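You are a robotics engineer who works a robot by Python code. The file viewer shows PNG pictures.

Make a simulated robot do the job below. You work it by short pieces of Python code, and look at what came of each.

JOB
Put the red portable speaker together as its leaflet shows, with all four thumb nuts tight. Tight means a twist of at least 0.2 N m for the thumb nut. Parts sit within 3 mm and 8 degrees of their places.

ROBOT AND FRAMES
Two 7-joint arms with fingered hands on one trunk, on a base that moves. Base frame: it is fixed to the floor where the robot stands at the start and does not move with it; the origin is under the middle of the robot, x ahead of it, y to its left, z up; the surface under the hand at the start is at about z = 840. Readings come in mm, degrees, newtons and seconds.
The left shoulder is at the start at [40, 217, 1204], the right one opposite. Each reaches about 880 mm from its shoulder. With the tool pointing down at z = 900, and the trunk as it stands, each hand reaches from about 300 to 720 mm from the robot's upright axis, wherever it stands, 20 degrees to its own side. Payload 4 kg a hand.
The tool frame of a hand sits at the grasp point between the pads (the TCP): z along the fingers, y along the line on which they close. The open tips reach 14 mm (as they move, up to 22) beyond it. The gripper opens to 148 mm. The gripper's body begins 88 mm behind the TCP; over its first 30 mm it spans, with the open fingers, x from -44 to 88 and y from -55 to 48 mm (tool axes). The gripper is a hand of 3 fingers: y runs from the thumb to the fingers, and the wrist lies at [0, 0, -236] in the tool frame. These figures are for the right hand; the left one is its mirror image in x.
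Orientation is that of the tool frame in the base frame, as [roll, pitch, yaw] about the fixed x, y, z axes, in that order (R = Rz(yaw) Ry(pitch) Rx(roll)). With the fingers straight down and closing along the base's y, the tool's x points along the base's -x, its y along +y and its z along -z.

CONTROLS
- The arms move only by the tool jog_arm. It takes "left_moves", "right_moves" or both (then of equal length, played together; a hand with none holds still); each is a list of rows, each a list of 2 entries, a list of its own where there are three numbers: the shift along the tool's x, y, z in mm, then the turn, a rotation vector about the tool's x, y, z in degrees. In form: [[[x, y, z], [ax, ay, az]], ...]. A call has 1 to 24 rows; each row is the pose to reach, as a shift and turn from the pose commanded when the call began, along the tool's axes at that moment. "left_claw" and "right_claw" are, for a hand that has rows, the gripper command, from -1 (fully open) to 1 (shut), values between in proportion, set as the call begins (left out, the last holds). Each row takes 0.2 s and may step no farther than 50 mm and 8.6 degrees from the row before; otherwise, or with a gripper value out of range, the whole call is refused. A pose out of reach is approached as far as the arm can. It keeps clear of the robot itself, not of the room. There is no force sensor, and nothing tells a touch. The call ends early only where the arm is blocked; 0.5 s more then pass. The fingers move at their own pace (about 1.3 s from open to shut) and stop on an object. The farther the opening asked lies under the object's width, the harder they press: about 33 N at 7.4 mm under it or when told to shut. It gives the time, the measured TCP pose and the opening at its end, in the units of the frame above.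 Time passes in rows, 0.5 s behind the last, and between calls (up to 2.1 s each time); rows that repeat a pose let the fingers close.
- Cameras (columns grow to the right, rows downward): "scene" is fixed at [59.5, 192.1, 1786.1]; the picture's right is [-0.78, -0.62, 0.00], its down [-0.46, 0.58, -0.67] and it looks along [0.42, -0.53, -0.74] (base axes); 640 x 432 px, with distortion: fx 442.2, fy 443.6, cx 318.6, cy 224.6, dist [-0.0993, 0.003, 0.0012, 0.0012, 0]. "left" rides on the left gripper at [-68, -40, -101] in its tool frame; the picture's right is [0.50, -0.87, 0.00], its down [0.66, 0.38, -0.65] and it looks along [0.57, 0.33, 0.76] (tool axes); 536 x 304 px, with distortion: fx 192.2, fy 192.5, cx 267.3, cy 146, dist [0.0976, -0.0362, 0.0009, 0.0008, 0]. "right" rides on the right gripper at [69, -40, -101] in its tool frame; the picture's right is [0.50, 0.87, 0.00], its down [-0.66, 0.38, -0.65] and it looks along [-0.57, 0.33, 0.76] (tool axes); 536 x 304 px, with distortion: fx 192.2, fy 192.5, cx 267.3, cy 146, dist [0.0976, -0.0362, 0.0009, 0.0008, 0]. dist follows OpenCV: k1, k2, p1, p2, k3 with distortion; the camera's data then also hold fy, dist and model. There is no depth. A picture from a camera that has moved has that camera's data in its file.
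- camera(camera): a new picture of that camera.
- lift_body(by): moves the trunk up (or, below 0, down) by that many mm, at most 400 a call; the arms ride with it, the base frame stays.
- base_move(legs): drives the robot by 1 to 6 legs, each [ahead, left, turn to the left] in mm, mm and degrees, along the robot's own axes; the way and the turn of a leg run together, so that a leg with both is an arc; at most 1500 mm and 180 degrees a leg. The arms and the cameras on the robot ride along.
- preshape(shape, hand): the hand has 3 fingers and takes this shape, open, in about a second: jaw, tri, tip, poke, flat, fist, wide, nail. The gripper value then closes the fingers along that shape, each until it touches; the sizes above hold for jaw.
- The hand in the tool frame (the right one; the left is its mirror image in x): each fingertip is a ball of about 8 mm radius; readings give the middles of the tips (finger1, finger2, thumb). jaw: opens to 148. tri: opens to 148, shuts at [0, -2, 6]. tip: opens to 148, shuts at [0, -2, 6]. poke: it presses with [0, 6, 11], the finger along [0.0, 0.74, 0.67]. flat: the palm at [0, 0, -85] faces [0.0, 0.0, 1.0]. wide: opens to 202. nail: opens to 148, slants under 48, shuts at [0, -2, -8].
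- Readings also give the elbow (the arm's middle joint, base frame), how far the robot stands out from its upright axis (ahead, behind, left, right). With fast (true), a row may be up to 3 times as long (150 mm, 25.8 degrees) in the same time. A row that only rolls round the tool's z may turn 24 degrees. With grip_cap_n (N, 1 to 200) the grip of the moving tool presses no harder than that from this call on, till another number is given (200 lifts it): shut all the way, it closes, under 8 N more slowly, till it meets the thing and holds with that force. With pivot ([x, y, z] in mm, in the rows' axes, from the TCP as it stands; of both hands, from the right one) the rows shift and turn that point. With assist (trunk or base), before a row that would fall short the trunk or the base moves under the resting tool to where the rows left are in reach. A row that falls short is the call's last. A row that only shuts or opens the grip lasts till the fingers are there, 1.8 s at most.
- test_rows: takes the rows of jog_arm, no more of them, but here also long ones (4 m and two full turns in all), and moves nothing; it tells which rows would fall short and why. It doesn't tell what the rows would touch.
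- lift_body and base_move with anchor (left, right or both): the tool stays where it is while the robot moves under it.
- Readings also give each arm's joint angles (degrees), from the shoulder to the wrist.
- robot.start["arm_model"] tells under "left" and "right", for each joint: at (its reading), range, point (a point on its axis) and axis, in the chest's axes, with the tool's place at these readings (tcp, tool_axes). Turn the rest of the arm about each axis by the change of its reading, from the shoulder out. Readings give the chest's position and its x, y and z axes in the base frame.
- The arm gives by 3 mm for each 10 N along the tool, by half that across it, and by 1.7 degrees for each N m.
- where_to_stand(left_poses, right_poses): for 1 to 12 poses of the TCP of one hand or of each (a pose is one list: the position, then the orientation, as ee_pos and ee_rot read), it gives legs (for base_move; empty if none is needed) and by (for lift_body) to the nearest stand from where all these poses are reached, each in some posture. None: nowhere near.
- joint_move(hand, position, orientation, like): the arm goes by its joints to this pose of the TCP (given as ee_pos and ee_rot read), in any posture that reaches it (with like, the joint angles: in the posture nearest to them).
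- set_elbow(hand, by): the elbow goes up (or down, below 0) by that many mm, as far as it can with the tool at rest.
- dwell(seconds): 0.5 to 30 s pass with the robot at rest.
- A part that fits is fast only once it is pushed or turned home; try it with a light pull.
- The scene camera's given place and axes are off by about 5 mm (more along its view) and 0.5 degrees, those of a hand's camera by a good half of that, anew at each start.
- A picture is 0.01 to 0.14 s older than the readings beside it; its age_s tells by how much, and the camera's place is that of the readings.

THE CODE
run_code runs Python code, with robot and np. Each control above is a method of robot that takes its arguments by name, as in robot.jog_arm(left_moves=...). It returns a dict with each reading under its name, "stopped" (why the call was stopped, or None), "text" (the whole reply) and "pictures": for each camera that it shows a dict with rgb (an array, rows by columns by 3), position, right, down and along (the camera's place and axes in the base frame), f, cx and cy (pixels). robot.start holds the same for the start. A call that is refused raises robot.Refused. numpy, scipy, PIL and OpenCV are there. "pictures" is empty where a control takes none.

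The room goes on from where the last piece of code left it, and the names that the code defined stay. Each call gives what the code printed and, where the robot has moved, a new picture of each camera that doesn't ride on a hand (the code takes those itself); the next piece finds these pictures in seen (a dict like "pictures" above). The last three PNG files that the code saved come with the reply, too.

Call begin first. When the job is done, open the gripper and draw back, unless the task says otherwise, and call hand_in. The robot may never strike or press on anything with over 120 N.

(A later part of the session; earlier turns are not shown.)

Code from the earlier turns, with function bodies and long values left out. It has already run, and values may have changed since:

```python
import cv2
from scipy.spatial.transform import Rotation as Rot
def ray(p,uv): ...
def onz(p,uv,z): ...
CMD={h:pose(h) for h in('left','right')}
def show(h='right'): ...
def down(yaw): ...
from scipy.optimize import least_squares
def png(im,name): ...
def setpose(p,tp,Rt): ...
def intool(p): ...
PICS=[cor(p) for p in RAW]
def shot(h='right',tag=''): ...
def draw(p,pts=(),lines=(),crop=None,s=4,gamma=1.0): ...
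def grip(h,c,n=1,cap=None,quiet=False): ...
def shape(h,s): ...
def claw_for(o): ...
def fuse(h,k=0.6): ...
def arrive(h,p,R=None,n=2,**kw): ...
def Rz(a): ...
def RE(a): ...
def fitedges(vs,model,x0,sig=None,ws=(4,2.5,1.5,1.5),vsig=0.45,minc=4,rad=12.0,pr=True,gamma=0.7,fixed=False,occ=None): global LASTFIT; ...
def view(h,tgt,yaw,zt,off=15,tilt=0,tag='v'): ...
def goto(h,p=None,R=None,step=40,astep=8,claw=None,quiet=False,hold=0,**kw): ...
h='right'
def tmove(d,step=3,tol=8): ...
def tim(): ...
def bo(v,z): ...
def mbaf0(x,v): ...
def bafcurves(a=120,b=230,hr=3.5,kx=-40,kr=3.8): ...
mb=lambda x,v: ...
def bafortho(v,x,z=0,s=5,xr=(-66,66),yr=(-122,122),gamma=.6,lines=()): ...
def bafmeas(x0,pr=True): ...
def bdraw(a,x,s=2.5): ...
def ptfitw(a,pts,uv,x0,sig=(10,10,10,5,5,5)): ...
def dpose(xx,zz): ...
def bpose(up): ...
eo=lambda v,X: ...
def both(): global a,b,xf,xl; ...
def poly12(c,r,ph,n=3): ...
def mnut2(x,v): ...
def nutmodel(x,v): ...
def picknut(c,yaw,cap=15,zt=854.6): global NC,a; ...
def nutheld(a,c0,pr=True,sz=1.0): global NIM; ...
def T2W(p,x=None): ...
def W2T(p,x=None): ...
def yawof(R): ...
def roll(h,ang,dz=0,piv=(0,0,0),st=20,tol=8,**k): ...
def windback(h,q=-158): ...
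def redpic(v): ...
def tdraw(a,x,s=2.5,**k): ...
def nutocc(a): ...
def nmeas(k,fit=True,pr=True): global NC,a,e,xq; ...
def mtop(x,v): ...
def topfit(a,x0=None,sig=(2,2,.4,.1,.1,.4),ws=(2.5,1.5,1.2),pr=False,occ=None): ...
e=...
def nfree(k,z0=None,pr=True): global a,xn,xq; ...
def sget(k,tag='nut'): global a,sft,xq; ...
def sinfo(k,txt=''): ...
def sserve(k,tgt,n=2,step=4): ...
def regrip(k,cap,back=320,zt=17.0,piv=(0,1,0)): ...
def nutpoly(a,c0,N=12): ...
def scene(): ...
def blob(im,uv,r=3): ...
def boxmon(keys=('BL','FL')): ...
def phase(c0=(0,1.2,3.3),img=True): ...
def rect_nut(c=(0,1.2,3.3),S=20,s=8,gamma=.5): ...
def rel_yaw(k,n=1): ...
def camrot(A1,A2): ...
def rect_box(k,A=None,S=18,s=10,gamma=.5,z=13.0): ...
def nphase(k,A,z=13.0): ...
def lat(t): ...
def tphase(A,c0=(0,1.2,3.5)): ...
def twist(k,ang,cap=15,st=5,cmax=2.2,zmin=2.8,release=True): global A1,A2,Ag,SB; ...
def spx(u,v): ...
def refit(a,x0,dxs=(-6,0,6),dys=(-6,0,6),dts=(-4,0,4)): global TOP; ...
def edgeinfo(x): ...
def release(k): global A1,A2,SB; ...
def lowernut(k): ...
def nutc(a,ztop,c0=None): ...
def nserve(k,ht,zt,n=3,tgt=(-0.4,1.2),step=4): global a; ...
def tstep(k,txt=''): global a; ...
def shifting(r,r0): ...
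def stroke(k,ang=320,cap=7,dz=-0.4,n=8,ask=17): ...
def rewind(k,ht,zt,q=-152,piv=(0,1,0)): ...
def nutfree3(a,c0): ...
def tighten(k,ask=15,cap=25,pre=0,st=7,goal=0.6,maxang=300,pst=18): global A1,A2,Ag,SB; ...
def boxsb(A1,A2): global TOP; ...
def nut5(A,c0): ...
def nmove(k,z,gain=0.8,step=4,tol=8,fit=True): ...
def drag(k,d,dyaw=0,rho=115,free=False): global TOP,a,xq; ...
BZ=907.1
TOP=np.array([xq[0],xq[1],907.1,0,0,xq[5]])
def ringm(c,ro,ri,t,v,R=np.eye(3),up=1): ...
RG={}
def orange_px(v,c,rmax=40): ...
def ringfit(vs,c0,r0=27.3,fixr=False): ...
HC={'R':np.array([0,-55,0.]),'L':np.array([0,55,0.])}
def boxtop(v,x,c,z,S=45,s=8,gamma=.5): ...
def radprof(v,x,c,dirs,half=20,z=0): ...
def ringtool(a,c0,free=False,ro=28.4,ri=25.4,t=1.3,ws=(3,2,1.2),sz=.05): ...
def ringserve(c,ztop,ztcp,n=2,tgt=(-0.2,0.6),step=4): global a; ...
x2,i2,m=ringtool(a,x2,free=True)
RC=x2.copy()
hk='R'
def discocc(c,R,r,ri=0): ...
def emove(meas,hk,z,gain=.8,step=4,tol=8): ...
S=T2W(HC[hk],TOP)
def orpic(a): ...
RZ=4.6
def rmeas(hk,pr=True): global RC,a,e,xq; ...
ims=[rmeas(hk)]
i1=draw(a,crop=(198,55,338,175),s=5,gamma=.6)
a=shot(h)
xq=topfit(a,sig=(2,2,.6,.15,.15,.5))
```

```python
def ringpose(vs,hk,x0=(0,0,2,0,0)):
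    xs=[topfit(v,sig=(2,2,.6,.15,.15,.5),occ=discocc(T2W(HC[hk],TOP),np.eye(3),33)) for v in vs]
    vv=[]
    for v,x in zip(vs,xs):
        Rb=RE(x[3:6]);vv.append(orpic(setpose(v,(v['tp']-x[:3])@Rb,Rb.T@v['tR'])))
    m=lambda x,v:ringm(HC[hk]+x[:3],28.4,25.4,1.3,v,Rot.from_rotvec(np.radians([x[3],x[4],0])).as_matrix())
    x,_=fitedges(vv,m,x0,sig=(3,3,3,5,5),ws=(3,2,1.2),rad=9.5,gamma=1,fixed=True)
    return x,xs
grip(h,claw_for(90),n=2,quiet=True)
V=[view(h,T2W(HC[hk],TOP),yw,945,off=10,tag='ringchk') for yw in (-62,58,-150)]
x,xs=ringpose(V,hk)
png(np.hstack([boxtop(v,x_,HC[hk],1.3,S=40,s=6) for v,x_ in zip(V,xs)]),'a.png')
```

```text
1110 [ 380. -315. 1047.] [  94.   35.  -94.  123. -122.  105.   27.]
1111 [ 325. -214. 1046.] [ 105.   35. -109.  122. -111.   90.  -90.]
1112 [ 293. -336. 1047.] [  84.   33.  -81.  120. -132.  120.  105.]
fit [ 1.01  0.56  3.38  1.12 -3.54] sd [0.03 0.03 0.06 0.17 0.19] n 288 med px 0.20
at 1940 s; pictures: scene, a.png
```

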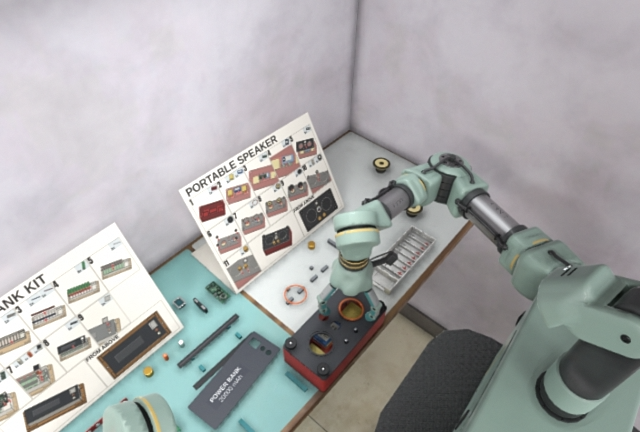

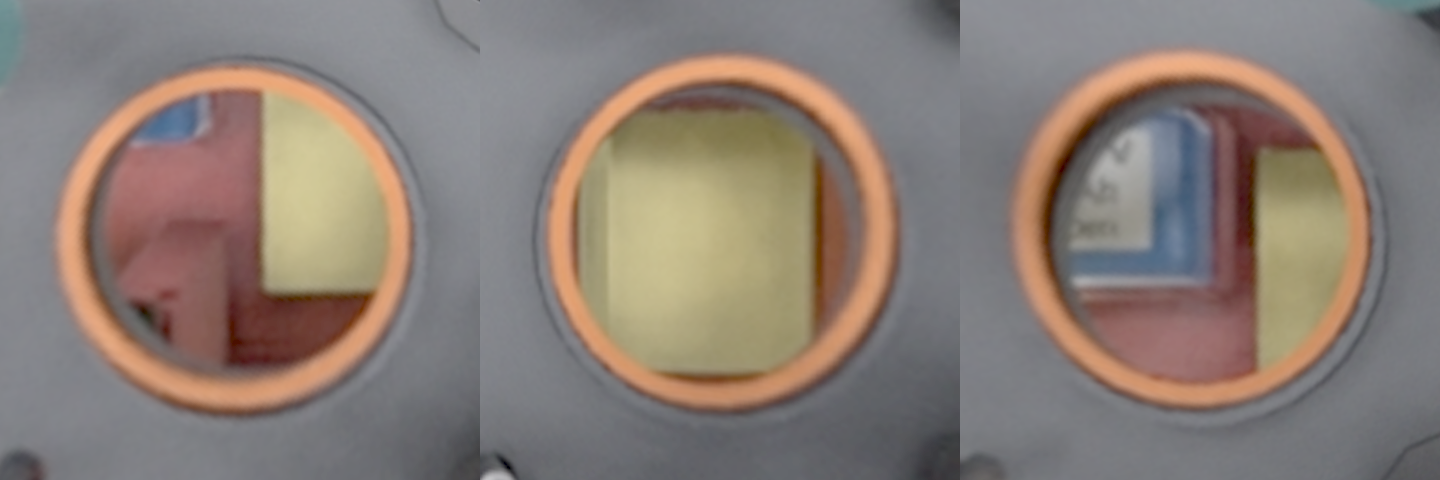

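```python
RPOSE={'R':x}
c=RG['L'][:3].copy();c[2]=850.7
goto(h,CMD[h][0]+[0,0,30],quiet=True);goto(h,[420,-270,975],down(-30),quiet=True);grip(h,claw_for(67),n=2,cap=3,quiet=True)
goto(h,[c[0],c[1],945],quiet=True);arrive(h,[c[0],c[1],885],n=1,step=15)
x,i1=ringserve(c,c[2],875,n=2);print(ringtool(a,x,free=True)[0])
ringserve(c,c[2],862,n=1,step=5);x,i1=ringserve(c,c[2],856.0,n=2,step=3)
grip(h,claw_for(50),n=5,cap=2.5);a=shot(h);x2,i2,m=ringtool(a,x,free=True);print(x2,m,a['tp'],a['tips'].tolist())
goto(h,CMD[h][0]+[0,0,6],step=2,quiet=True);goto(h,CMD[h][0]+[0,0,24],step=6,quiet=True);a=shot(h);x2,i3,m=ringtool(a,x2,free=True);print(x2,m,a['tips'].tolist(),a['opening'])
png(np.hstack([i1,i2,i3]),'a.png')
```

```text
arrive right [ 478.9 -257.7  883.7] err [ 0.6  0.6 -1.3] [-0.  -0.  -0.1] q [  91.   22. -102.   81. -116.   94.  -29.]
ring in tool [-0.1  0.6 24.4] n 96 tcp [ 477.3 -258.6  875.2] lag [0.1 0.7 0.5] tips [[36.2, 20.0, 6.1], [-36.1, 21.0, 6.2], [0.1, -40.9, 6.1]]
[ 0.1  0.5 24.2 -0.2 -0.5]
ring in tool [-0.5  0.4 14.4] n 96 tcp [ 477.9 -259.2  865.1] lag [0.5 0.1 1. ] tips [[36.2, 20.0, 6.1], [-36.1, 21.0, 6.2], [0.1, -40.9, 6.1]]
ring in tool [-0.5  0.2  5.7] n 96 tcp [ 478.2 -258.9  856.3] lag [ 0.2  0.4 -0.5] tips [[36.2, 20.0, 6.1], [-36.1, 21.0, 6.2], [0.1, -40.9, 6.1]]
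right jaw claw 0.324 open 54.7 [[30.3, 18.1, 5.4], [-29.9, 17.3, 5.6], [0.2, -34.9, 4.5]]
[0.8 0.7 5.9 0.3 0.5] 87 [ 478.6 -258.5  856.2] [[30.3, 18.1, 5.4], [-29.9, 17.3, 5.6], [0.2, -34.9, 4.5]]
[0.9 0.6 6.1 0.6 1. ] 87 [[30.3, 18.1, 5.4], [-29.9, 17.3, 5.6], [0.2, -34.9, 4.5]] 54.7
at 1956 s; pictures: scene, a.png
```

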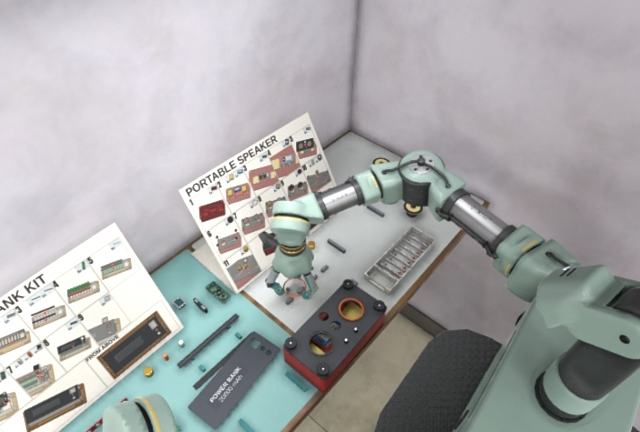

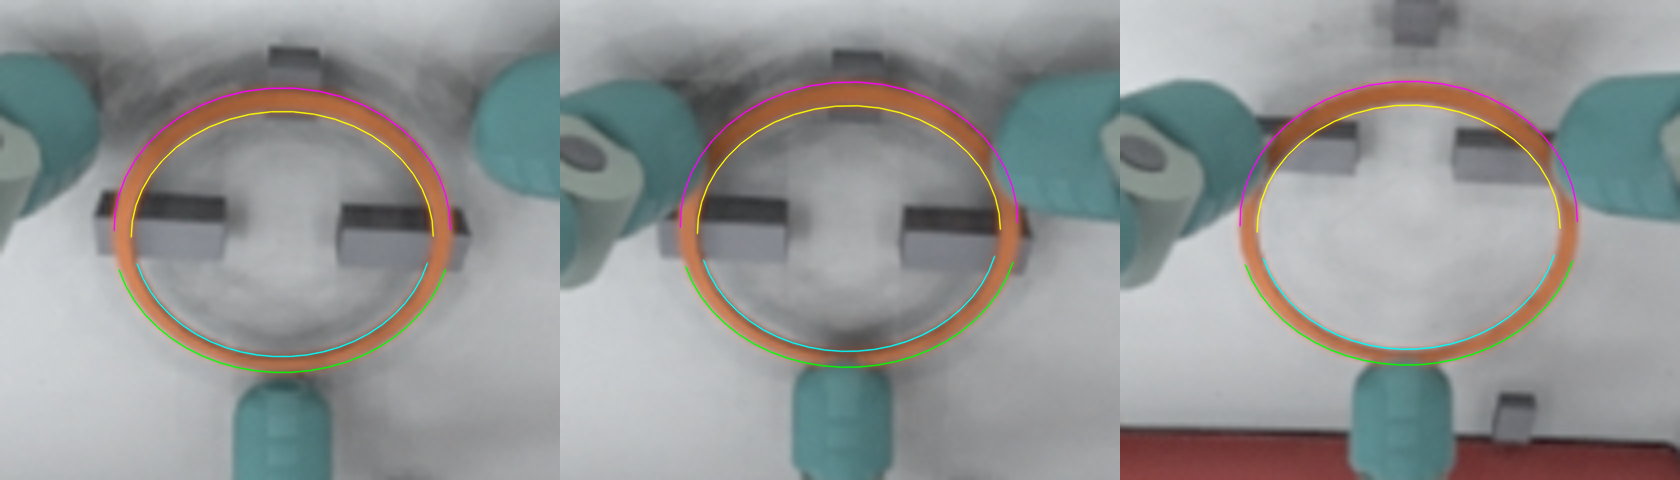

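```python
RC=x2.copy();hk='L';RZ=6.0
goto(h,CMD[h][0]+[0,0,75],step=15,quiet=True)
S=T2W(HC[hk],TOP);goto(h,S+[0,0,55],down(-2),step=20,astep=6,quiet=True)
arrive(h,S+[0,0,36],n=1,step=8);ims=[rmeas(hk)];print(ringtool(a,RC,free=True,ws=(1.5,1.2))[0])
AIM=np.array([0.2,-0.5,0])
def rm2(hk):
    global e
    im=rmeas(hk);e=e-AIM;return im
e=e-AIM
ims.append(emove(rm2,hk,17));ims.append(emove(rm2,hk,13));ims.append(emove(rm2,hk,11,gain=.7))
for i in range(3):
    if np.hypot(*e[:2])<0.3 and e[2]<11.6: break
    ims.append(emove(rm2,hk,11,gain=.7))
print(ringtool(a,RC,free=True,ws=(1.5,1.2))[0])
png(np.hstack(ims[-2:]),'a.png');png(tdraw(a,xq,s=2),'b.png')
```

```text
arrive right [ 330.  -168.5  941.9] err [ 1.5  0.9 -1.2] [ 0.1  0.2 -0.3] q [  97.   17.  -98.  111. -116.   98.  -25.]
ring bottom - seat [ 2.14 -0.18 28.26] | in tool [ 1.2  0.3  6.   0.  -0. ] 26 lag [ 1.5  0.9 -1.2] box d [ 0.3  1.  -1.1 -0.3] n 102 tips z [6.1 5.9 5.8] 50.4
[ 0.6  0.9  7.5  1.  -1. ]
ring bottom - seat [ 1.06 -0.31 17.67] | in tool [ 2.   0.4  6.  -0.   0. ] 50 lag [ 0.4 -0.1 -0. ] box d [ 0.1 -0.5 -0.1  0.4] n 119 tips z [5.8 5.9 5.8] 49.1
ring bottom - seat [-0.25 -0.85 12.16] | in tool [1.9 0.4 6.  0.  0. ] 39 lag [-0.2  0.4 -0.9] box d [ 0.1  0.4 -0.2  0.4] n 113 tips z [5.8 5.9 5.8] 49.1
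ring bottom - seat [ 0.79 -0.35 11.07] | in tool [2.8 0.1 6.  0.  0. ] 44 lag [-0.1  0.2 -0.7] box d [ 0.3  0.2 -0.1  0.4] n 112 tips z [5.8 5.9 5.8] 49.3
ring bottom - seat [ 1.27 -0.87 10.97] | in tool [ 4.1  1.   6.  -0.   0. ] 47 lag [-0.7  0.8 -0.7] box d [ 0.   0.3 -0.   0.4] n 108 tips z [5.8 6.2 5.8] 49.5
ring bottom - seat [ 1.5  -1.34 10.94] | in tool [ 4.5  1.5  6.  -0.  -0. ] 50 lag [-0.1  0.5 -0.8] box d [ 0.1  0.3 -0.1  0.4] n 107 tips z [5.8 6.2 5.8] 49.4
ring bottom - seat [ 1.16 -1.54 11.24] | in tool [5.1 2.  6.  0.  0. ] 48 lag [-0.1  1.  -0.6] box d [ 0.2  1.  -0.1  0.4] n 109 tips z [5.8 6.2 5.8] 49.4
[ 4.7  2.4  6.9 -0.3 -0.8]
at 1968 s; pictures: scene, a.png, b.png
```

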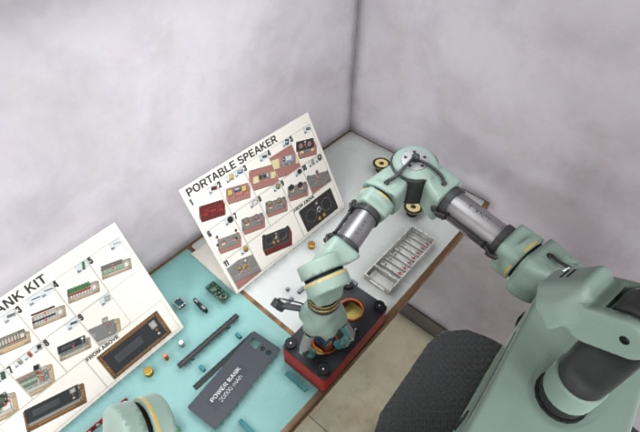

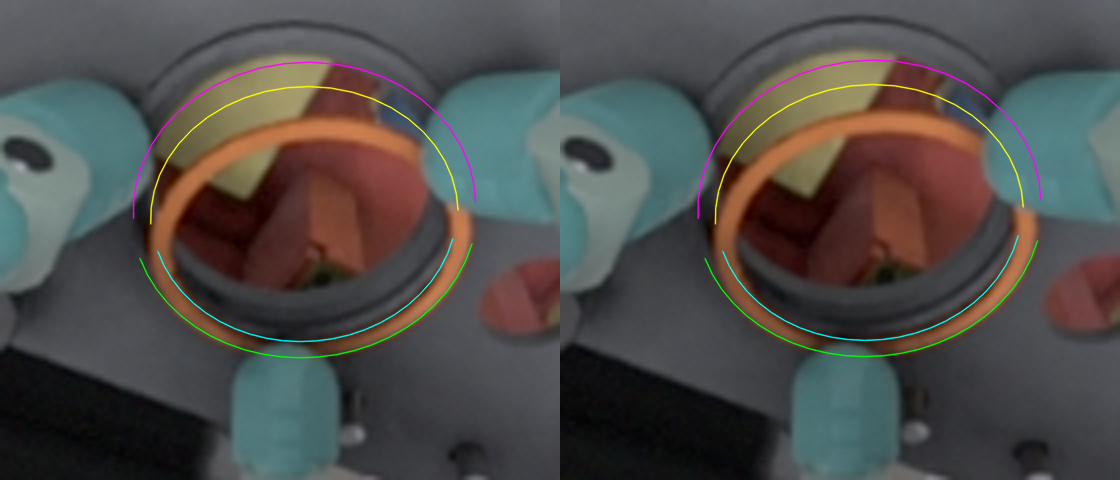

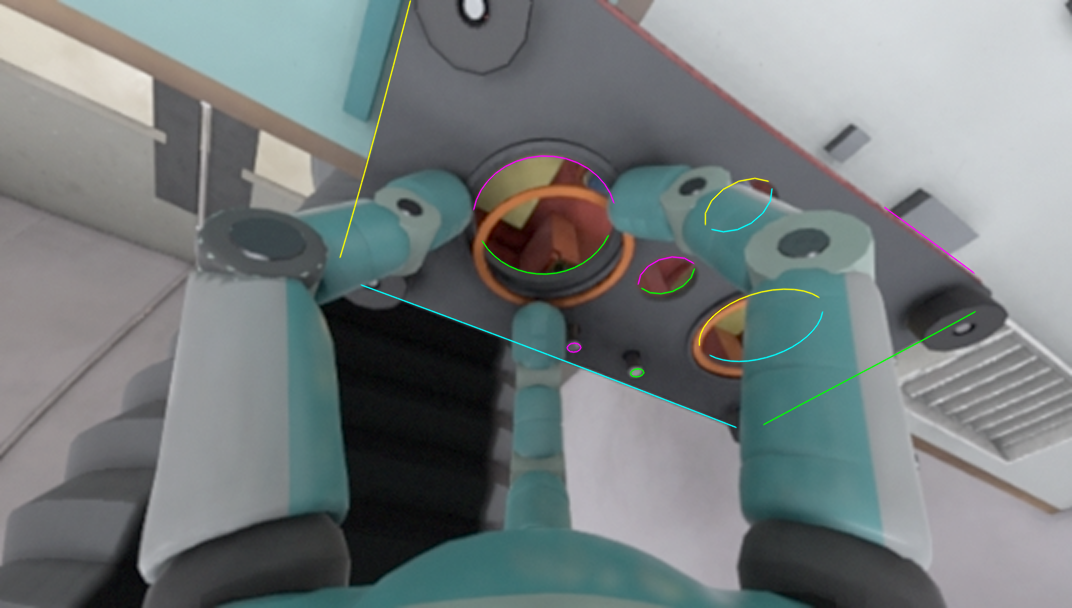

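```python
def ring5(a,starts=None):
    pt=intool(a);g=np.asarray(orpic(a)['rgb'])[...,0];ys,xs=np.nonzero(g>120);ok=(abs(xs-272)<55)&(abs(ys-125)<45);uv=np.c_[xs,ys][ok].astype(float);D=ray(pt,uv);o=pt['position']
    def f(x):
        R=Rot.from_rotvec(np.radians([x[3],x[4],0])).as_matrix();n=R[:,2];t=((x[:3]-o)@n)/(D@n);X=o+D*t[:,None];return np.linalg.norm(X-x[:3],axis=1)-26.9
    out=[]
    for rx in(-25,0,25):
        for ry in(-25,0,25):
            r=least_squares(f,[0,2,8,rx,ry],loss='soft_l1',f_scale=1.5);out.append((round(r.cost,1),r.x.round(1).tolist()))
    return sorted(out)
for A in [A for A in PICS[-9:] if A['tag']=='ring']: print(A['id'],ring5(A)[0],A['tips'].round(1).tolist(),(A['tp'][2]-BZ).round(1))
print(ring5(a))
png(np.hstack([draw(A,crop=(198,55,338,185),s=3,gamma=.6) for A in PICS[-10:] if A['tag']=='ring'][:4]),'a.png');png(draw(scene(),crop=(290,310,360,380),s=10),'b.png')
```

```text
1127 (np.float64(152.4), [-4.9, 6.7, 30.9, -10.8, -6.8]) [[28.4, 15.5, 6.1], [-27.7, 16.5, 5.9], [0.7, -33.5, 5.8]] 34.8
1128 (np.float64(227.4), [-3.1, 6.6, 20.5, -9.8, -6.7]) [[28.9, 17.2, 5.8], [-28.9, 16.1, 5.9], [0.7, -33.5, 5.8]] 24.7
1129 (np.float64(243.9), [-2.5, 5.9, 13.8, 3.4, 2.8]) [[28.9, 17.2, 5.8], [-28.9, 16.1, 5.9], [0.7, -33.5, 5.8]] 19.1
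1130 (np.float64(260.6), [-3.0, 6.6, 12.0, 7.6, 5.2]) [[28.9, 17.2, 5.8], [-28.9, 16.1, 5.9], [0.7, -33.5, 5.8]] 18.2
1131 (np.float64(282.6), [-2.8, 7.1, 12.3, 6.6, 4.9]) [[28.9, 17.2, 5.8], [-28.1, 18.2, 6.2], [0.7, -33.5, 5.8]] 18.1
1132 (np.float64(247.8), [-2.7, 7.6, 12.5, 6.9, 4.7]) [[28.9, 17.2, 5.8], [-28.1, 18.2, 6.2], [0.7, -33.5, 5.8]] 18.1
1133 (np.float64(215.6), [-1.8, 8.0, 12.9, 5.8, 3.7]) [[28.9, 17.2, 5.8], [-28.1, 18.2, 6.2], [0.7, -33.5, 5.8]] 18.4
[(np.float64(215.6), [-1.8, 8.0, 12.9, 5.8, 3.7]), (np.float64(215.6), [-1.8, 8.0, 12.9, 5.8, 3.7]), (np.float64(215.6), [-1.8, 8.0, 12.9, 5.8, 3.7]), (np.float64(215.6), [-1.8, 8.0, 12.9, 5.8, 3.7]), (np.float64(215.6), [-1.8, 8.0, 12.9, 5.8, 3.7]), (np.float64(215.6), [-1.8, 8.0, 12.9, 5.8, 3.7]), (np.float64(215.6), [-1.8, 8.0, 12.9, 5.8, 3.7]), (np.float64(215.6), [-1.8, 8.0, 12.9, 5.8, 3.7]), (np.float64(383.7), [0.5, 5.8, 16.6, -44.1, -57.8])]
at 1968 s; pictures: a.png, b.png
```

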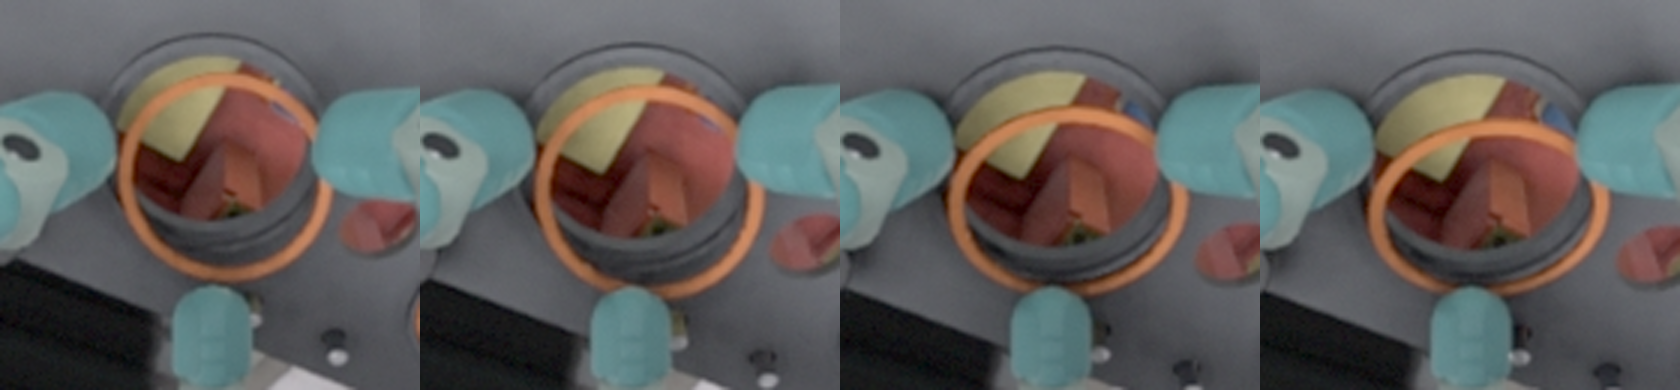

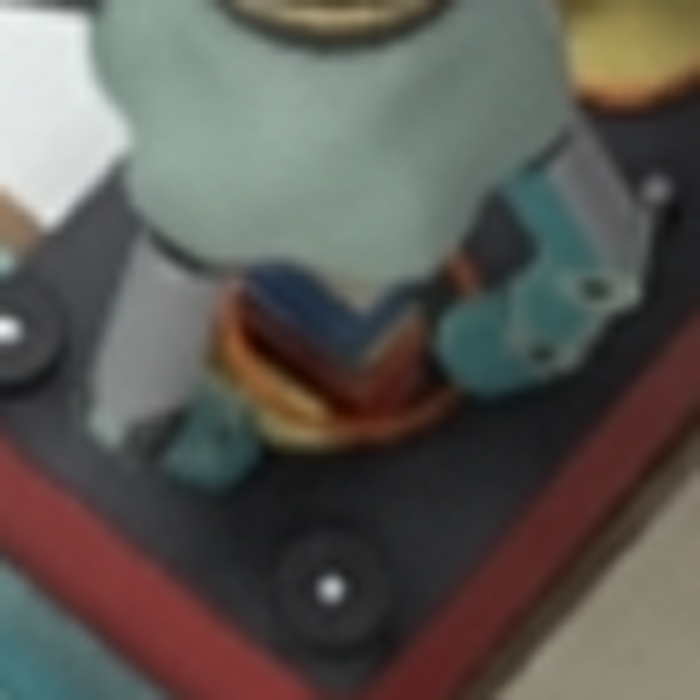

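```python
goto(h,CMD[h][0]+[0,0,10],step=2,quiet=True);goto(h,CMD[h][0]+[0,0,15],step=5,quiet=True)
grip(h,claw_for(90),n=2,quiet=True)
V=[view(h,T2W(HC[hk],TOP),yw,947,off=10,tag='ringchk') for yw in (-2,118,-122)]
def ringpose(vs,hk,x0=None):
    xs=[topfit(v,sig=(2,2,.6,.15,.15,.5),occ=discocc(T2W(HC[hk],TOP),np.eye(3),40)) for v in vs]
    vv=[]
    for v,x in zip(vs,xs):
        Rb=RE(x[3:6]);vv.append(orpic(setpose(v,(v['tp']-x[:3])@Rb,Rb.T@v['tR'])))
    P=[]
    for v in vv:
        ys,xs_=np.nonzero(v['rgb'][...,0]>125);uv=np.c_[xs_,ys].astype(float);X=onz(v,uv,3.);ok=np.linalg.norm(X-HC[hk],axis=1)<48;P.append(ray(v,uv[ok]))
    def f(x):
        n=Rot.from_rotvec(np.radians([x[3],x[4],0])).as_matrix()[:,2];c=HC[hk]+x[:3];o=[]
        for v,D in zip(vv,P):
            t=((c-v['position'])@n)/(D@n);o.append(np.linalg.norm(v['position']+D*t[:,None]-c,axis=1)-26.9)
        return np.r_[np.concatenate(o),(x[2]-2)*.5,x[3:]*.3]
    x0=least_squares(f,[0,0,2,0,0],loss='soft_l1',f_scale=1.5).x+[0,0,.65,0,0]
    m=lambda x,v:ringm(HC[hk]+x[:3],28.4,25.4,1.3,v,Rot.from_rotvec(np.radians([x[3],x[4],0])).as_matrix())
    x,_=fitedges(vv,m,x0,sig=(3,3,3,5,5),ws=(2,1.2),rad=9.5,gamma=1,fixed=True)
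    return x,xs
x,xs=ringpose(V,hk);RPOSE['L']=x;print([x_.round(1) for x_ in xs])
png(np.hstack([boxtop(v,x_,HC[hk],1.3,S=42,s=6) for v,x_ in zip(V,xs)]),'a.png')
```

```text
1134 [ 386. -139. 1048.] [  98.   18.  -98.  114. -116.   99.  -23.]
1135 [ 274. -133. 1047.] [ 106.   16. -109.  110. -104.   84. -142.]
1136 [ 327. -233. 1048.] [  85.   15.  -83.  110. -134.  120.   85.]
fit [-5.6  -6.95  4.69 -9.89  8.76] sd [0.03 0.03 0.06 0.16 0.17] n 288 med px 0.20
[array([ 326.8, -224.3,  907.3,    0.3,   -0. ,   -2. ]), array([ 326.2, -222.9,  907.1,   -0. ,    0.1,   -2.2]), array([ 325.7, -223.8,  906.9,   -0.2,    0. ,   -2. ])]
at 1983 s; pictures: scene, a.png
```

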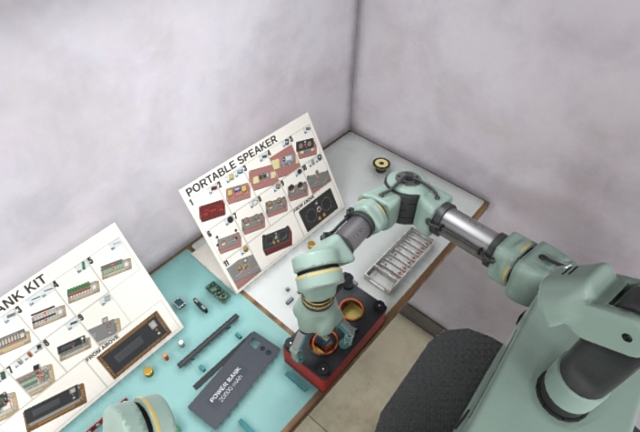

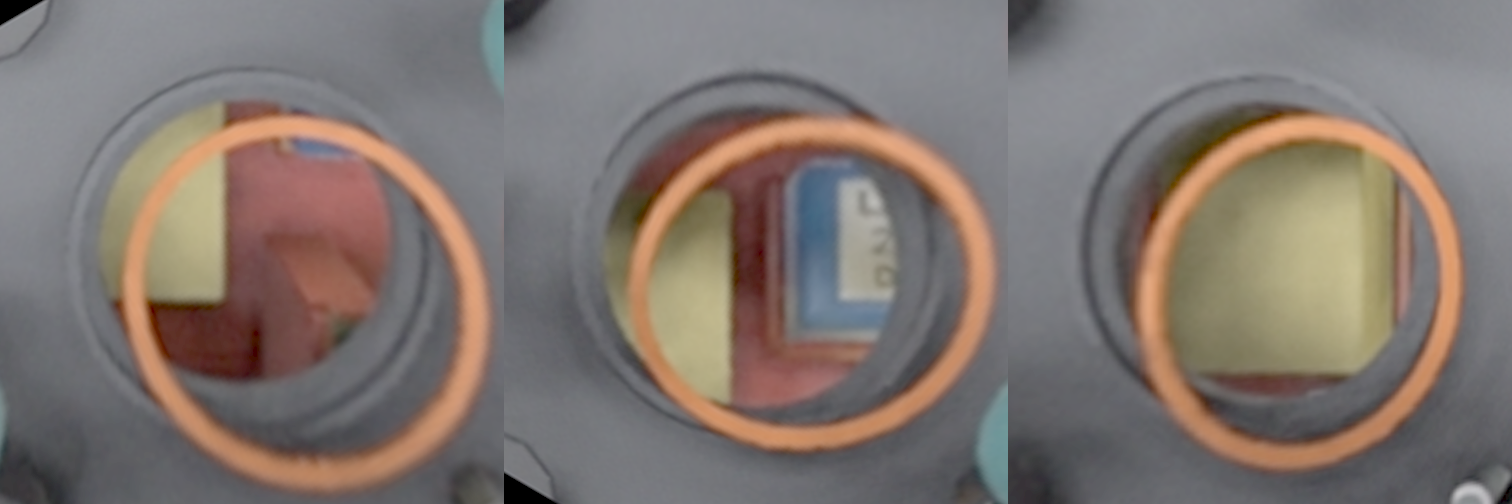

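```python
goto(h,CMD[h][0]+[0,0,60],quiet=True)
shape(h,'poke');grip(h,-1,n=2,cap=20);show(h)
a=shot(h);png(draw(a,s=2),'a.png');png(draw(scene(),crop=(270,230,400,400),s=5),'b.png')
print([(A['id'],A['tips'].round(0).tolist(),A['opening']) for A in PICS if A['tag']=='poke'][:3])
```

```text
right poke claw -1 open 0.0 [[16.6, 9.5, -32.1], [-15.4, 9.7, -31.9], [-0.3, 0.1, 6.5]]
t=1986.0 right pos [ 330.3 -159.8 1006.3] rot [ 179.9   -0.3 -122. ] open 0.0 q [  91.   15.  -80.  109. -129.  124.   83.] elb [ 318. -437. 1194.] stopped None
[(395, [[17.0, 10.0, -31.0], [-16.0, 10.0, -32.0], [-0.0, -0.0, 5.0]], 0.0), (396, [[17.0, 10.0, -31.0], [-16.0, 10.0, -32.0], [-0.0, -0.0, 5.0]], 0.0), (397, [[17.0, 10.0, -31.0], [-16.0, 10.0, -32.0], [-0.0, -0.0, 5.0]], 0.0)]
at 1986 s; pictures: scene, a.png, b.png
```

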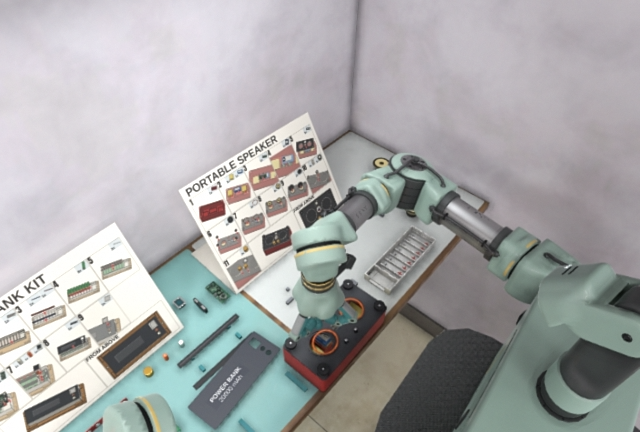

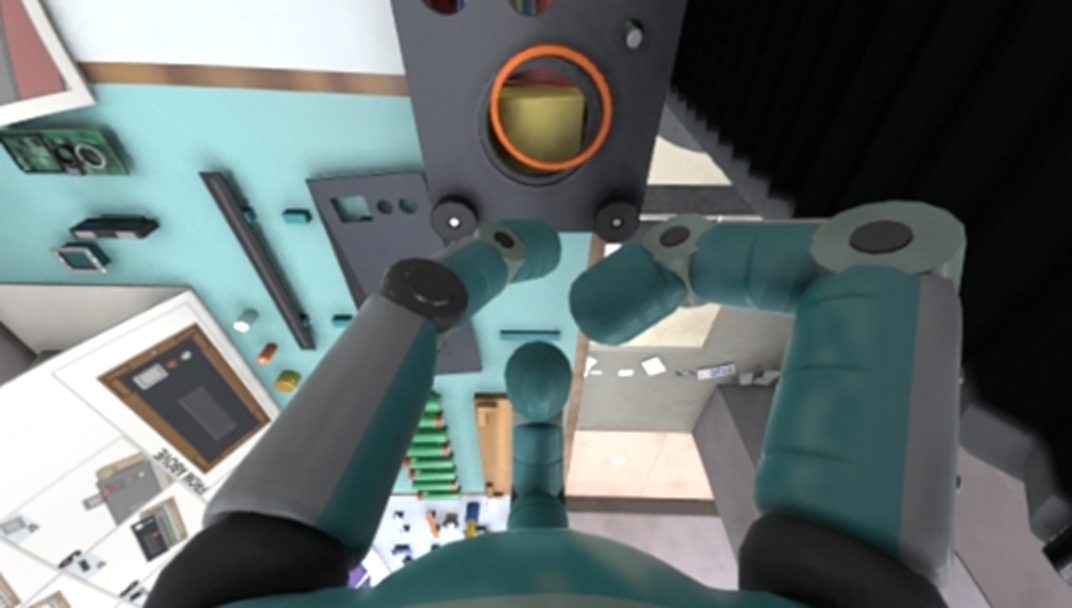

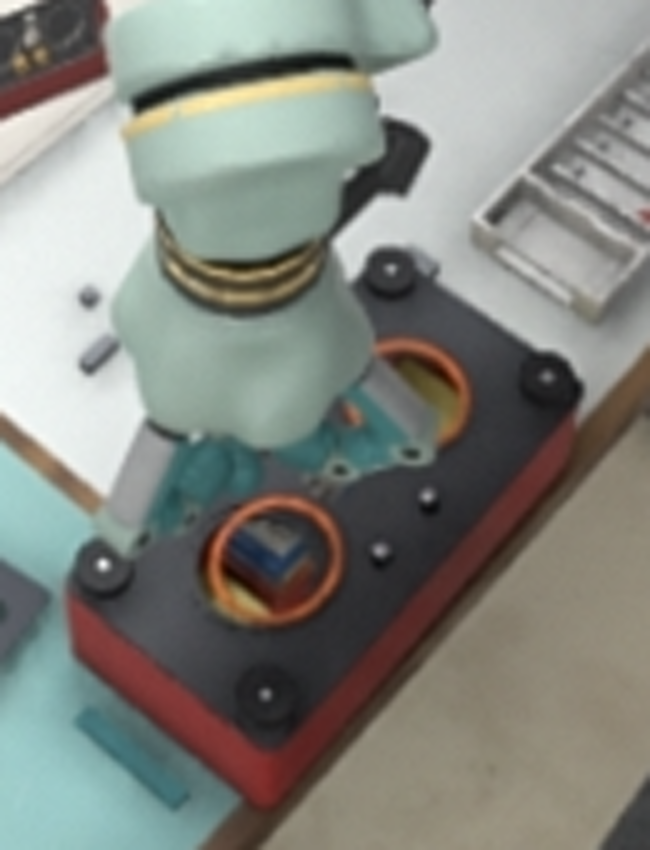

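```python
TOP=np.array([326.4,-223.8,907.1,0,0,-2.1])
def pmeas(hk,pr=True):
    """e = poking tip's centre relative to the hole's centre, box axes"""
    global a,xq,e
    a=shot(h,'poke2')
    def occ(v,X,x):
        Xt=(X-v['tp'])@v['tR'];o=(v['position']-v['tp'])@v['tR'];D=Xt-o;D/=np.linalg.norm(D,axis=1)[:,None];bad=np.zeros(len(X),bool)
        for an in(30,150):
            d=np.array([np.cos(np.radians(an)),np.sin(np.radians(an)),0])
            F=[d*18+[0,0,-32],d*40+[0,0,-27],d*68+[0,0,-45],d*40+[0,0,-89]]
            for p_,q_ in zip(F[:-1],F[1:]):
                for s_ in np.linspace(0,1,5):
                    B=p_+(q_-p_)*s_-o;bad|=(B@B-(D@B)**2)<13**2
        return bad|discocc(T2W(HC[hk],TOP),np.eye(3),40)(v,X,x)
    xq=topfit(dict(a,tips=np.array([[0,-1,6.]]*3)),sig=(1.5,1.5,.6,.15,.15,.4),occ=occ)
    e=W2T(a['tp']+a['tR']@np.array([0,0,5.9]),xq)-HC[hk]
    if pr: print('tip',e.round(1),'r %.1f'%np.hypot(*e[:2]),'thumb',a['tips'][2],'lag',(a['tp']-CMD[h][0]).round(1),'box d',(xq-TOP)[[0,1,2,5]].round(1),'n',LASTFIT['n'])
    return draw(a,crop=(198,65,338,185),s=3,gamma=.6)
def pto(hk,p,step=3,gain=.85):
    goto(h,CMD[h][0]+Rz(TOP[5])@((np.array(p)-e)*gain),step=step,quiet=True);return pmeas(hk)
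hk='L';u=-RPOSE['L'][:2]/np.linalg.norm(RPOSE['L'][:2]);print(u)
goto(h,T2W(HC[hk]+[0,0,60],TOP),down(115),quiet=True);fuse(h,.8);goto(h,T2W(HC[hk]+[*(u*2),30],TOP),quiet=True,step=10)
ims=[pmeas(hk)];ims.append(pto(hk,[*(u*2),8],step=5,gain=1));ims.append(pto(hk,[*(u*3),-4],gain=1))
png(np.hstack(ims),'a.png');png(tdraw(a,xq,s=2),'b.png')
```

```text
[0.6 0.8]
tip [ 1.7  1.5 23.2] r 2.3 thumb [-0.3  0.1  6.5] lag [ 0.7  1.3 -1.1] box d [ 0.1  1.3 -0.1 -0.2] n 91
tip [0.3 0.9 9.4] r 1.0 thumb [-0.3  0.1  6.5] lag [ 0.5 -0.1 -0.6] box d [ 0.8  0.5 -0.9 -0.1] n 93
tip [ 1.9  2.3 -4. ] r 3.0 thumb [-0.3  0.1  6.5] lag [ 0.1  0.2 -1. ] box d [ 0.4  0.9 -1.3 -0.1] n 90
at 1997 s; pictures: scene, a.png, b.png
```

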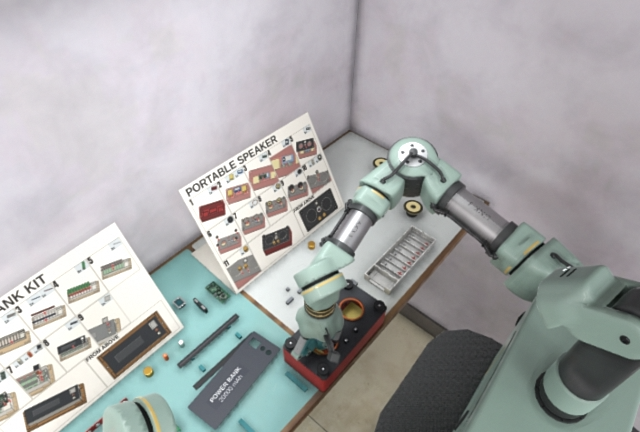

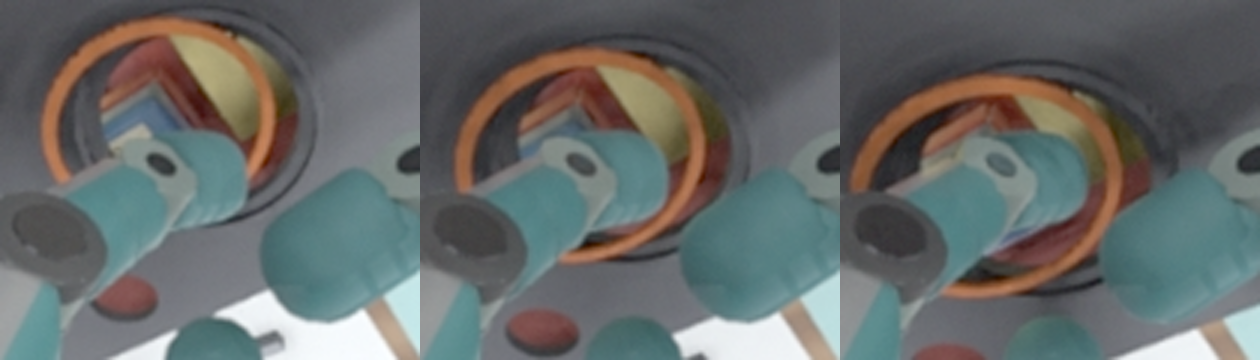

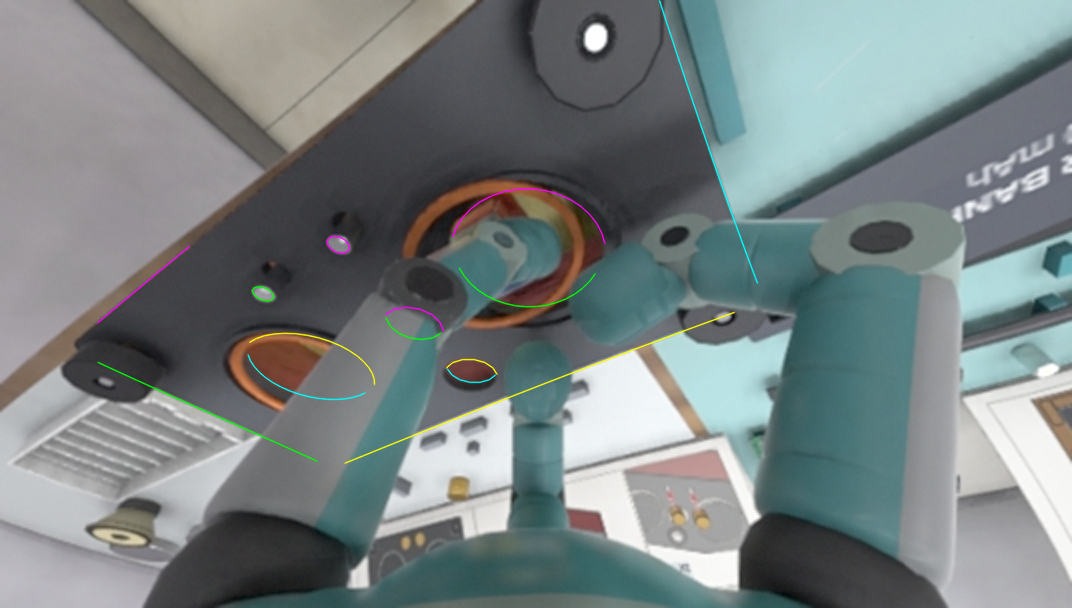

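```python
ims=[]
for r_,z_ in ((9,-4),(12,-3.5),(14.5,-2.5),(16,-1)):
    ims.append(pto(hk,[*(u*r_),z_],step=2,gain=.95))
png(np.hstack(ims),'a.png')
```

```text
tip [ 6.2  7.  -5.4] r 9.3 thumb [-0.3  0.1  6.5] lag [-0.2  0.3  0.1] box d [-0.5  0.8  1.  -0.1] n 115
tip [ 7.8  8.5 -3.9] r 11.6 thumb [-0.3  0.1  6.5] lag [ 0.6 -1.1 -1.3] box d [-0.   0.1 -0.1  0. ] n 103
tip [ 8.8 10.8 -1.6] r 13.9 thumb [-0.3  0.1  6.5] lag [ 0.2 -1.  -0.4] box d [-0.2  0.6 -0.1  0. ] n 110
tip [10.4 12.5 -1.6] r 16.2 thumb [-0.3  0.1  6.5] lag [ 0.3 -1.  -1.5] box d [-0.5  0.5 -0.7 -0. ] n 101
at 2000 s; pictures: scene, a.png
```

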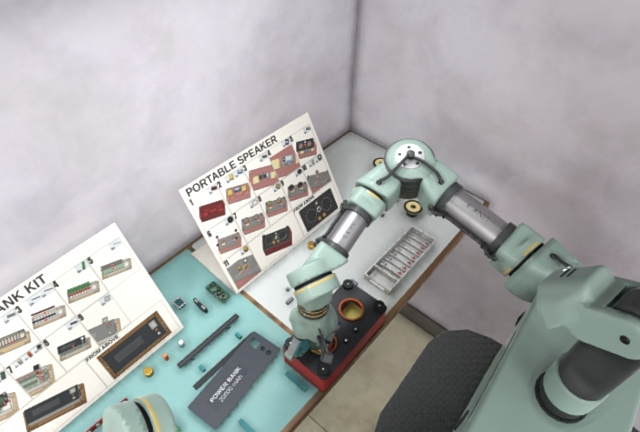

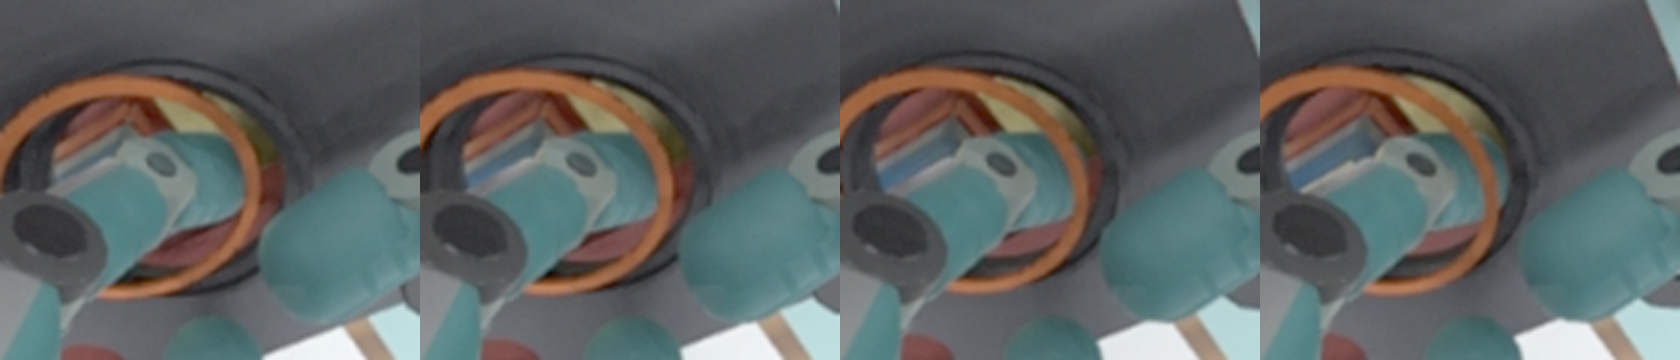

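```python
ims=[pto(hk,[*(u*15),-6],step=2,gain=1),pto(hk,[*(u*11),-8],step=2,gain=1),pto(hk,[*(u*5),-6],step=2,gain=1)]
def ringone(a,xq,hk,x0):
    Rb=RE(xq[3:6]);v=orpic(setpose(dict(a,tips=np.array([[0,-1,6.]]*3)),(a['tp']-xq[:3])@Rb,Rb.T@a['tR']))
    ys,xs_=np.nonzero(v['rgb'][...,0]>105);uv=np.c_[xs_,ys].astype(float);X=onz(v,uv,3.);ok=np.linalg.norm(X-HC[hk],axis=1)<46;D=ray(v,uv[ok])
    def f(x):
        n=Rot.from_rotvec(np.radians([x[3],x[4],0])).as_matrix()[:,2];c=HC[hk]+x[:3];t=((c-v['position'])@n)/(D@n)
        return np.r_[np.linalg.norm(v['position']+D*t[:,None]-c,axis=1)-26.9,(x[2]-3)*3,x[3:]*.3]
    x0=least_squares(f,x0,loss='soft_l1',f_scale=1.5).x+[0,0,.65,0,0]
    m=lambda x,v:ringm(HC[hk]+x[:3],28.4,25.4,1.3,v,Rot.from_rotvec(np.radians([x[3],x[4],0])).as_matrix())
    x,_=fitedges([v],m,x0,sig=(3,3,1,5,5),ws=(2,1.2),rad=12,gamma=1,fixed=True,minc=8);return x
x=ringone(a,xq,hk,[-3,-4,4,-5,5])
png(np.hstack(ims),'a.png')
```

```text
tip [ 8.2 13.  -5. ] r 15.3 thumb [-0.3  0.1  6.5] lag [-0.6  0.4  0.2] box d [-0.7  0.7  0.1 -0.3] n 112
tip [ 6.7  9.  -8.7] r 11.2 thumb [-0.3  0.1  6.5] lag [-1.1  1.4 -0.2] box d [-0.6  1.2  0.2 -0. ] n 110
tip [ 4.3  3.  -6. ] r 5.2 thumb [-0.3  0.1  6.5] lag [ 0.3 -0.6 -0.2] box d [-0.4  0.1  0.4 -0. ] n 123
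fit [-3.68 -4.54  4.52 -7.94  7.78] sd [0.28 0.17 0.52 0.35 0.44] n 63 med px 0.16
at 2003 s; pictures: scene, a.png
```

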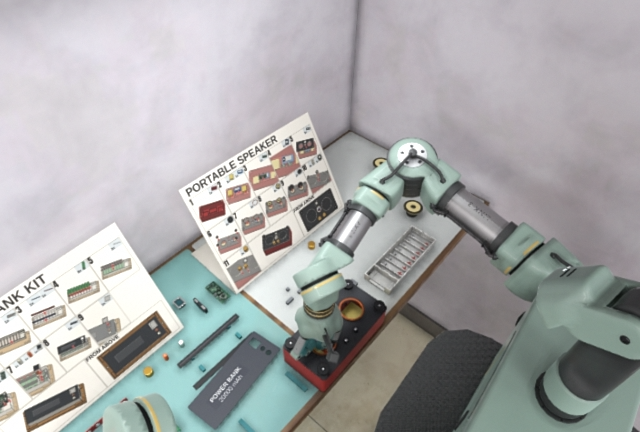

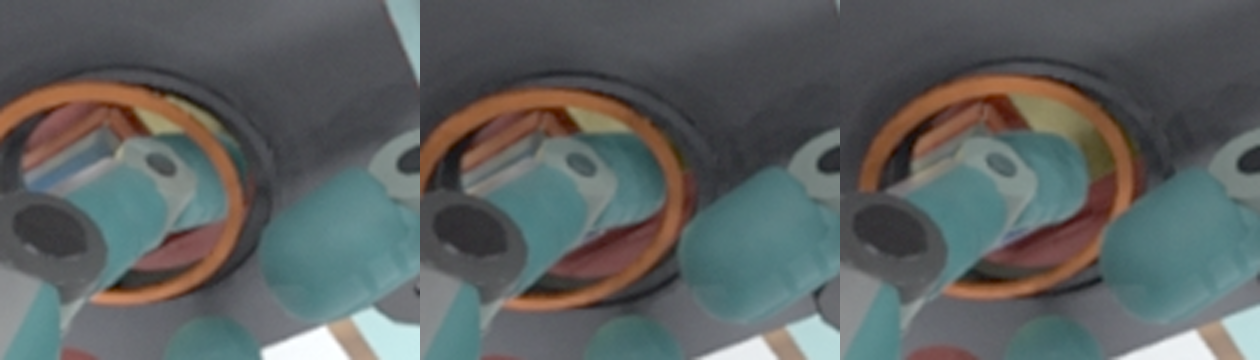

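```python
u=-x[:2]/np.linalg.norm(x[:2]);ims=[pto(hk,[*(u*7),0],step=2,gain=1)]
for r_,z_ in ((11,0),(13,0.3),(15,0.8),(16.5,1)):
    ims.append(pto(hk,[*(u*r_),z_],step=1.5,gain=.9));x=ringone(a,xq,hk,x)
png(np.hstack(ims[1:]),'a.png')
```

```text
tip [2.9 5.2 1.1] r 6.0 thumb [-0.3  0.1  6.5] lag [-1.3 -0.3  0.1] box d [-0.6  0.6 -0.4 -0.2] n 100
tip [ 7.7  8.9 -0.8] r 11.8 thumb [-0.3  0.1  6.5] lag [-0.6  0.7  0.3] box d [-0.8  1.   0.6  0. ] n 113
fit [-3.08 -4.1   4.12 -7.45  7.15] sd [0.21 0.2  0.49 0.49 0.49] n 55 med px 0.18
tip [8.3 9.6 0.7] r 12.7 thumb [-0.3  0.1  6.5] lag [ 0.1 -0.5 -0.2] box d [-0.4  0.1 -0.4 -0. ] n 106
fit [-2.73 -3.63  4.05 -7.56  7.09] sd [0.21 0.2  0.5  0.55 0.5 ] n 55 med px 0.21
tip [ 9.1 11.3  0.2] r 14.5 thumb [ 0.2 -0.7  6.3] lag [-0.3  0.  -1.2] box d [-0.4  0.7 -0.8  0. ] n 100
fit [-2.51 -3.17  3.59 -7.1   6.9 ] sd [0.17 0.17 0.42 0.55 0.46] n 55 med px 0.15
tip [10.  12.1  0.9] r 15.7 thumb [ 0.2 -0.7  6.3] lag [-0.6 -0.5 -0.9] box d [-0.5  0.7 -0.6 -0.1] n 99
fit [-2.61 -3.23  3.32 -7.55  6.69] sd [0.16 0.18 0.42 0.63 0.47] n 52 med px 0.14
at 2008 s; pictures: scene, a.png
```

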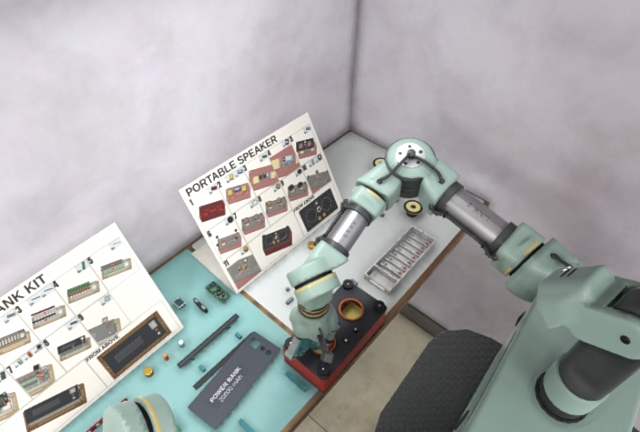

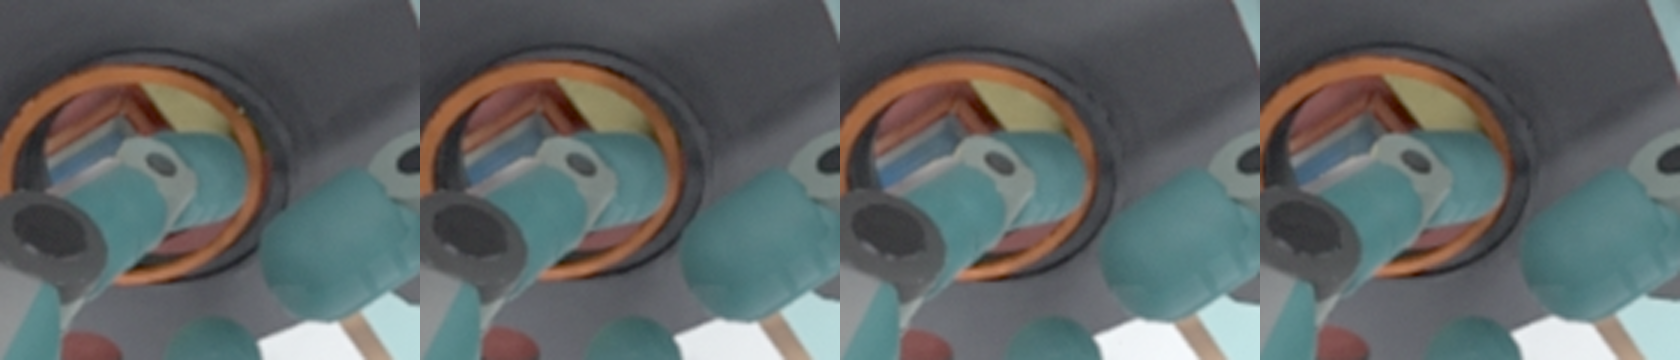

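```python
u=-x[:2]/np.linalg.norm(x[:2]);ims=[]
for r_,z_ in ((15.2,2.5),(15.5,4),(16.5,4)):
    ims.append(pto(hk,[*(u*r_),z_],step=1.0,gain=.9));x=ringone(a,xq,hk,x)
png(np.hstack(ims),'a.png')
```

```text
tip [ 9.9 13.2  3.2] r 16.5 thumb [-0.2  1.   6.6] lag [-0.4  0.7  0.5] box d [-0.6  0.6 -0.   0. ] n 93
fit [-2.38 -1.93  4.92 -9.67  9.14] sd [0.19 0.2  0.49 0.82 0.53] n 49 med px 0.16
tip [10.5 11.7  2.4] r 15.8 thumb [-0.2  1.   6.6] lag [ 0.9  0.6 -0.7] box d [-0.2  1.   0.3 -0. ] n 109
fit [ -1.72  -3.01   4.29 -15.34  12.64] sd [0.24 0.21 0.59 0.77 0.55] n 46 med px 0.17
tip [ 9.7 12.3  3.9] r 15.7 thumb [ 0.  -0.2  6.4] lag [ 0.7 -0.1 -0.6] box d [ 0.3  0.7  0.3 -0. ] n 112
fit [-2.3  -3.38  3.41 -9.84  7.81] sd [0.16 0.19 0.44 0.77 0.49] n 51 med px 0.16
at 2011 s; pictures: scene, a.png
```

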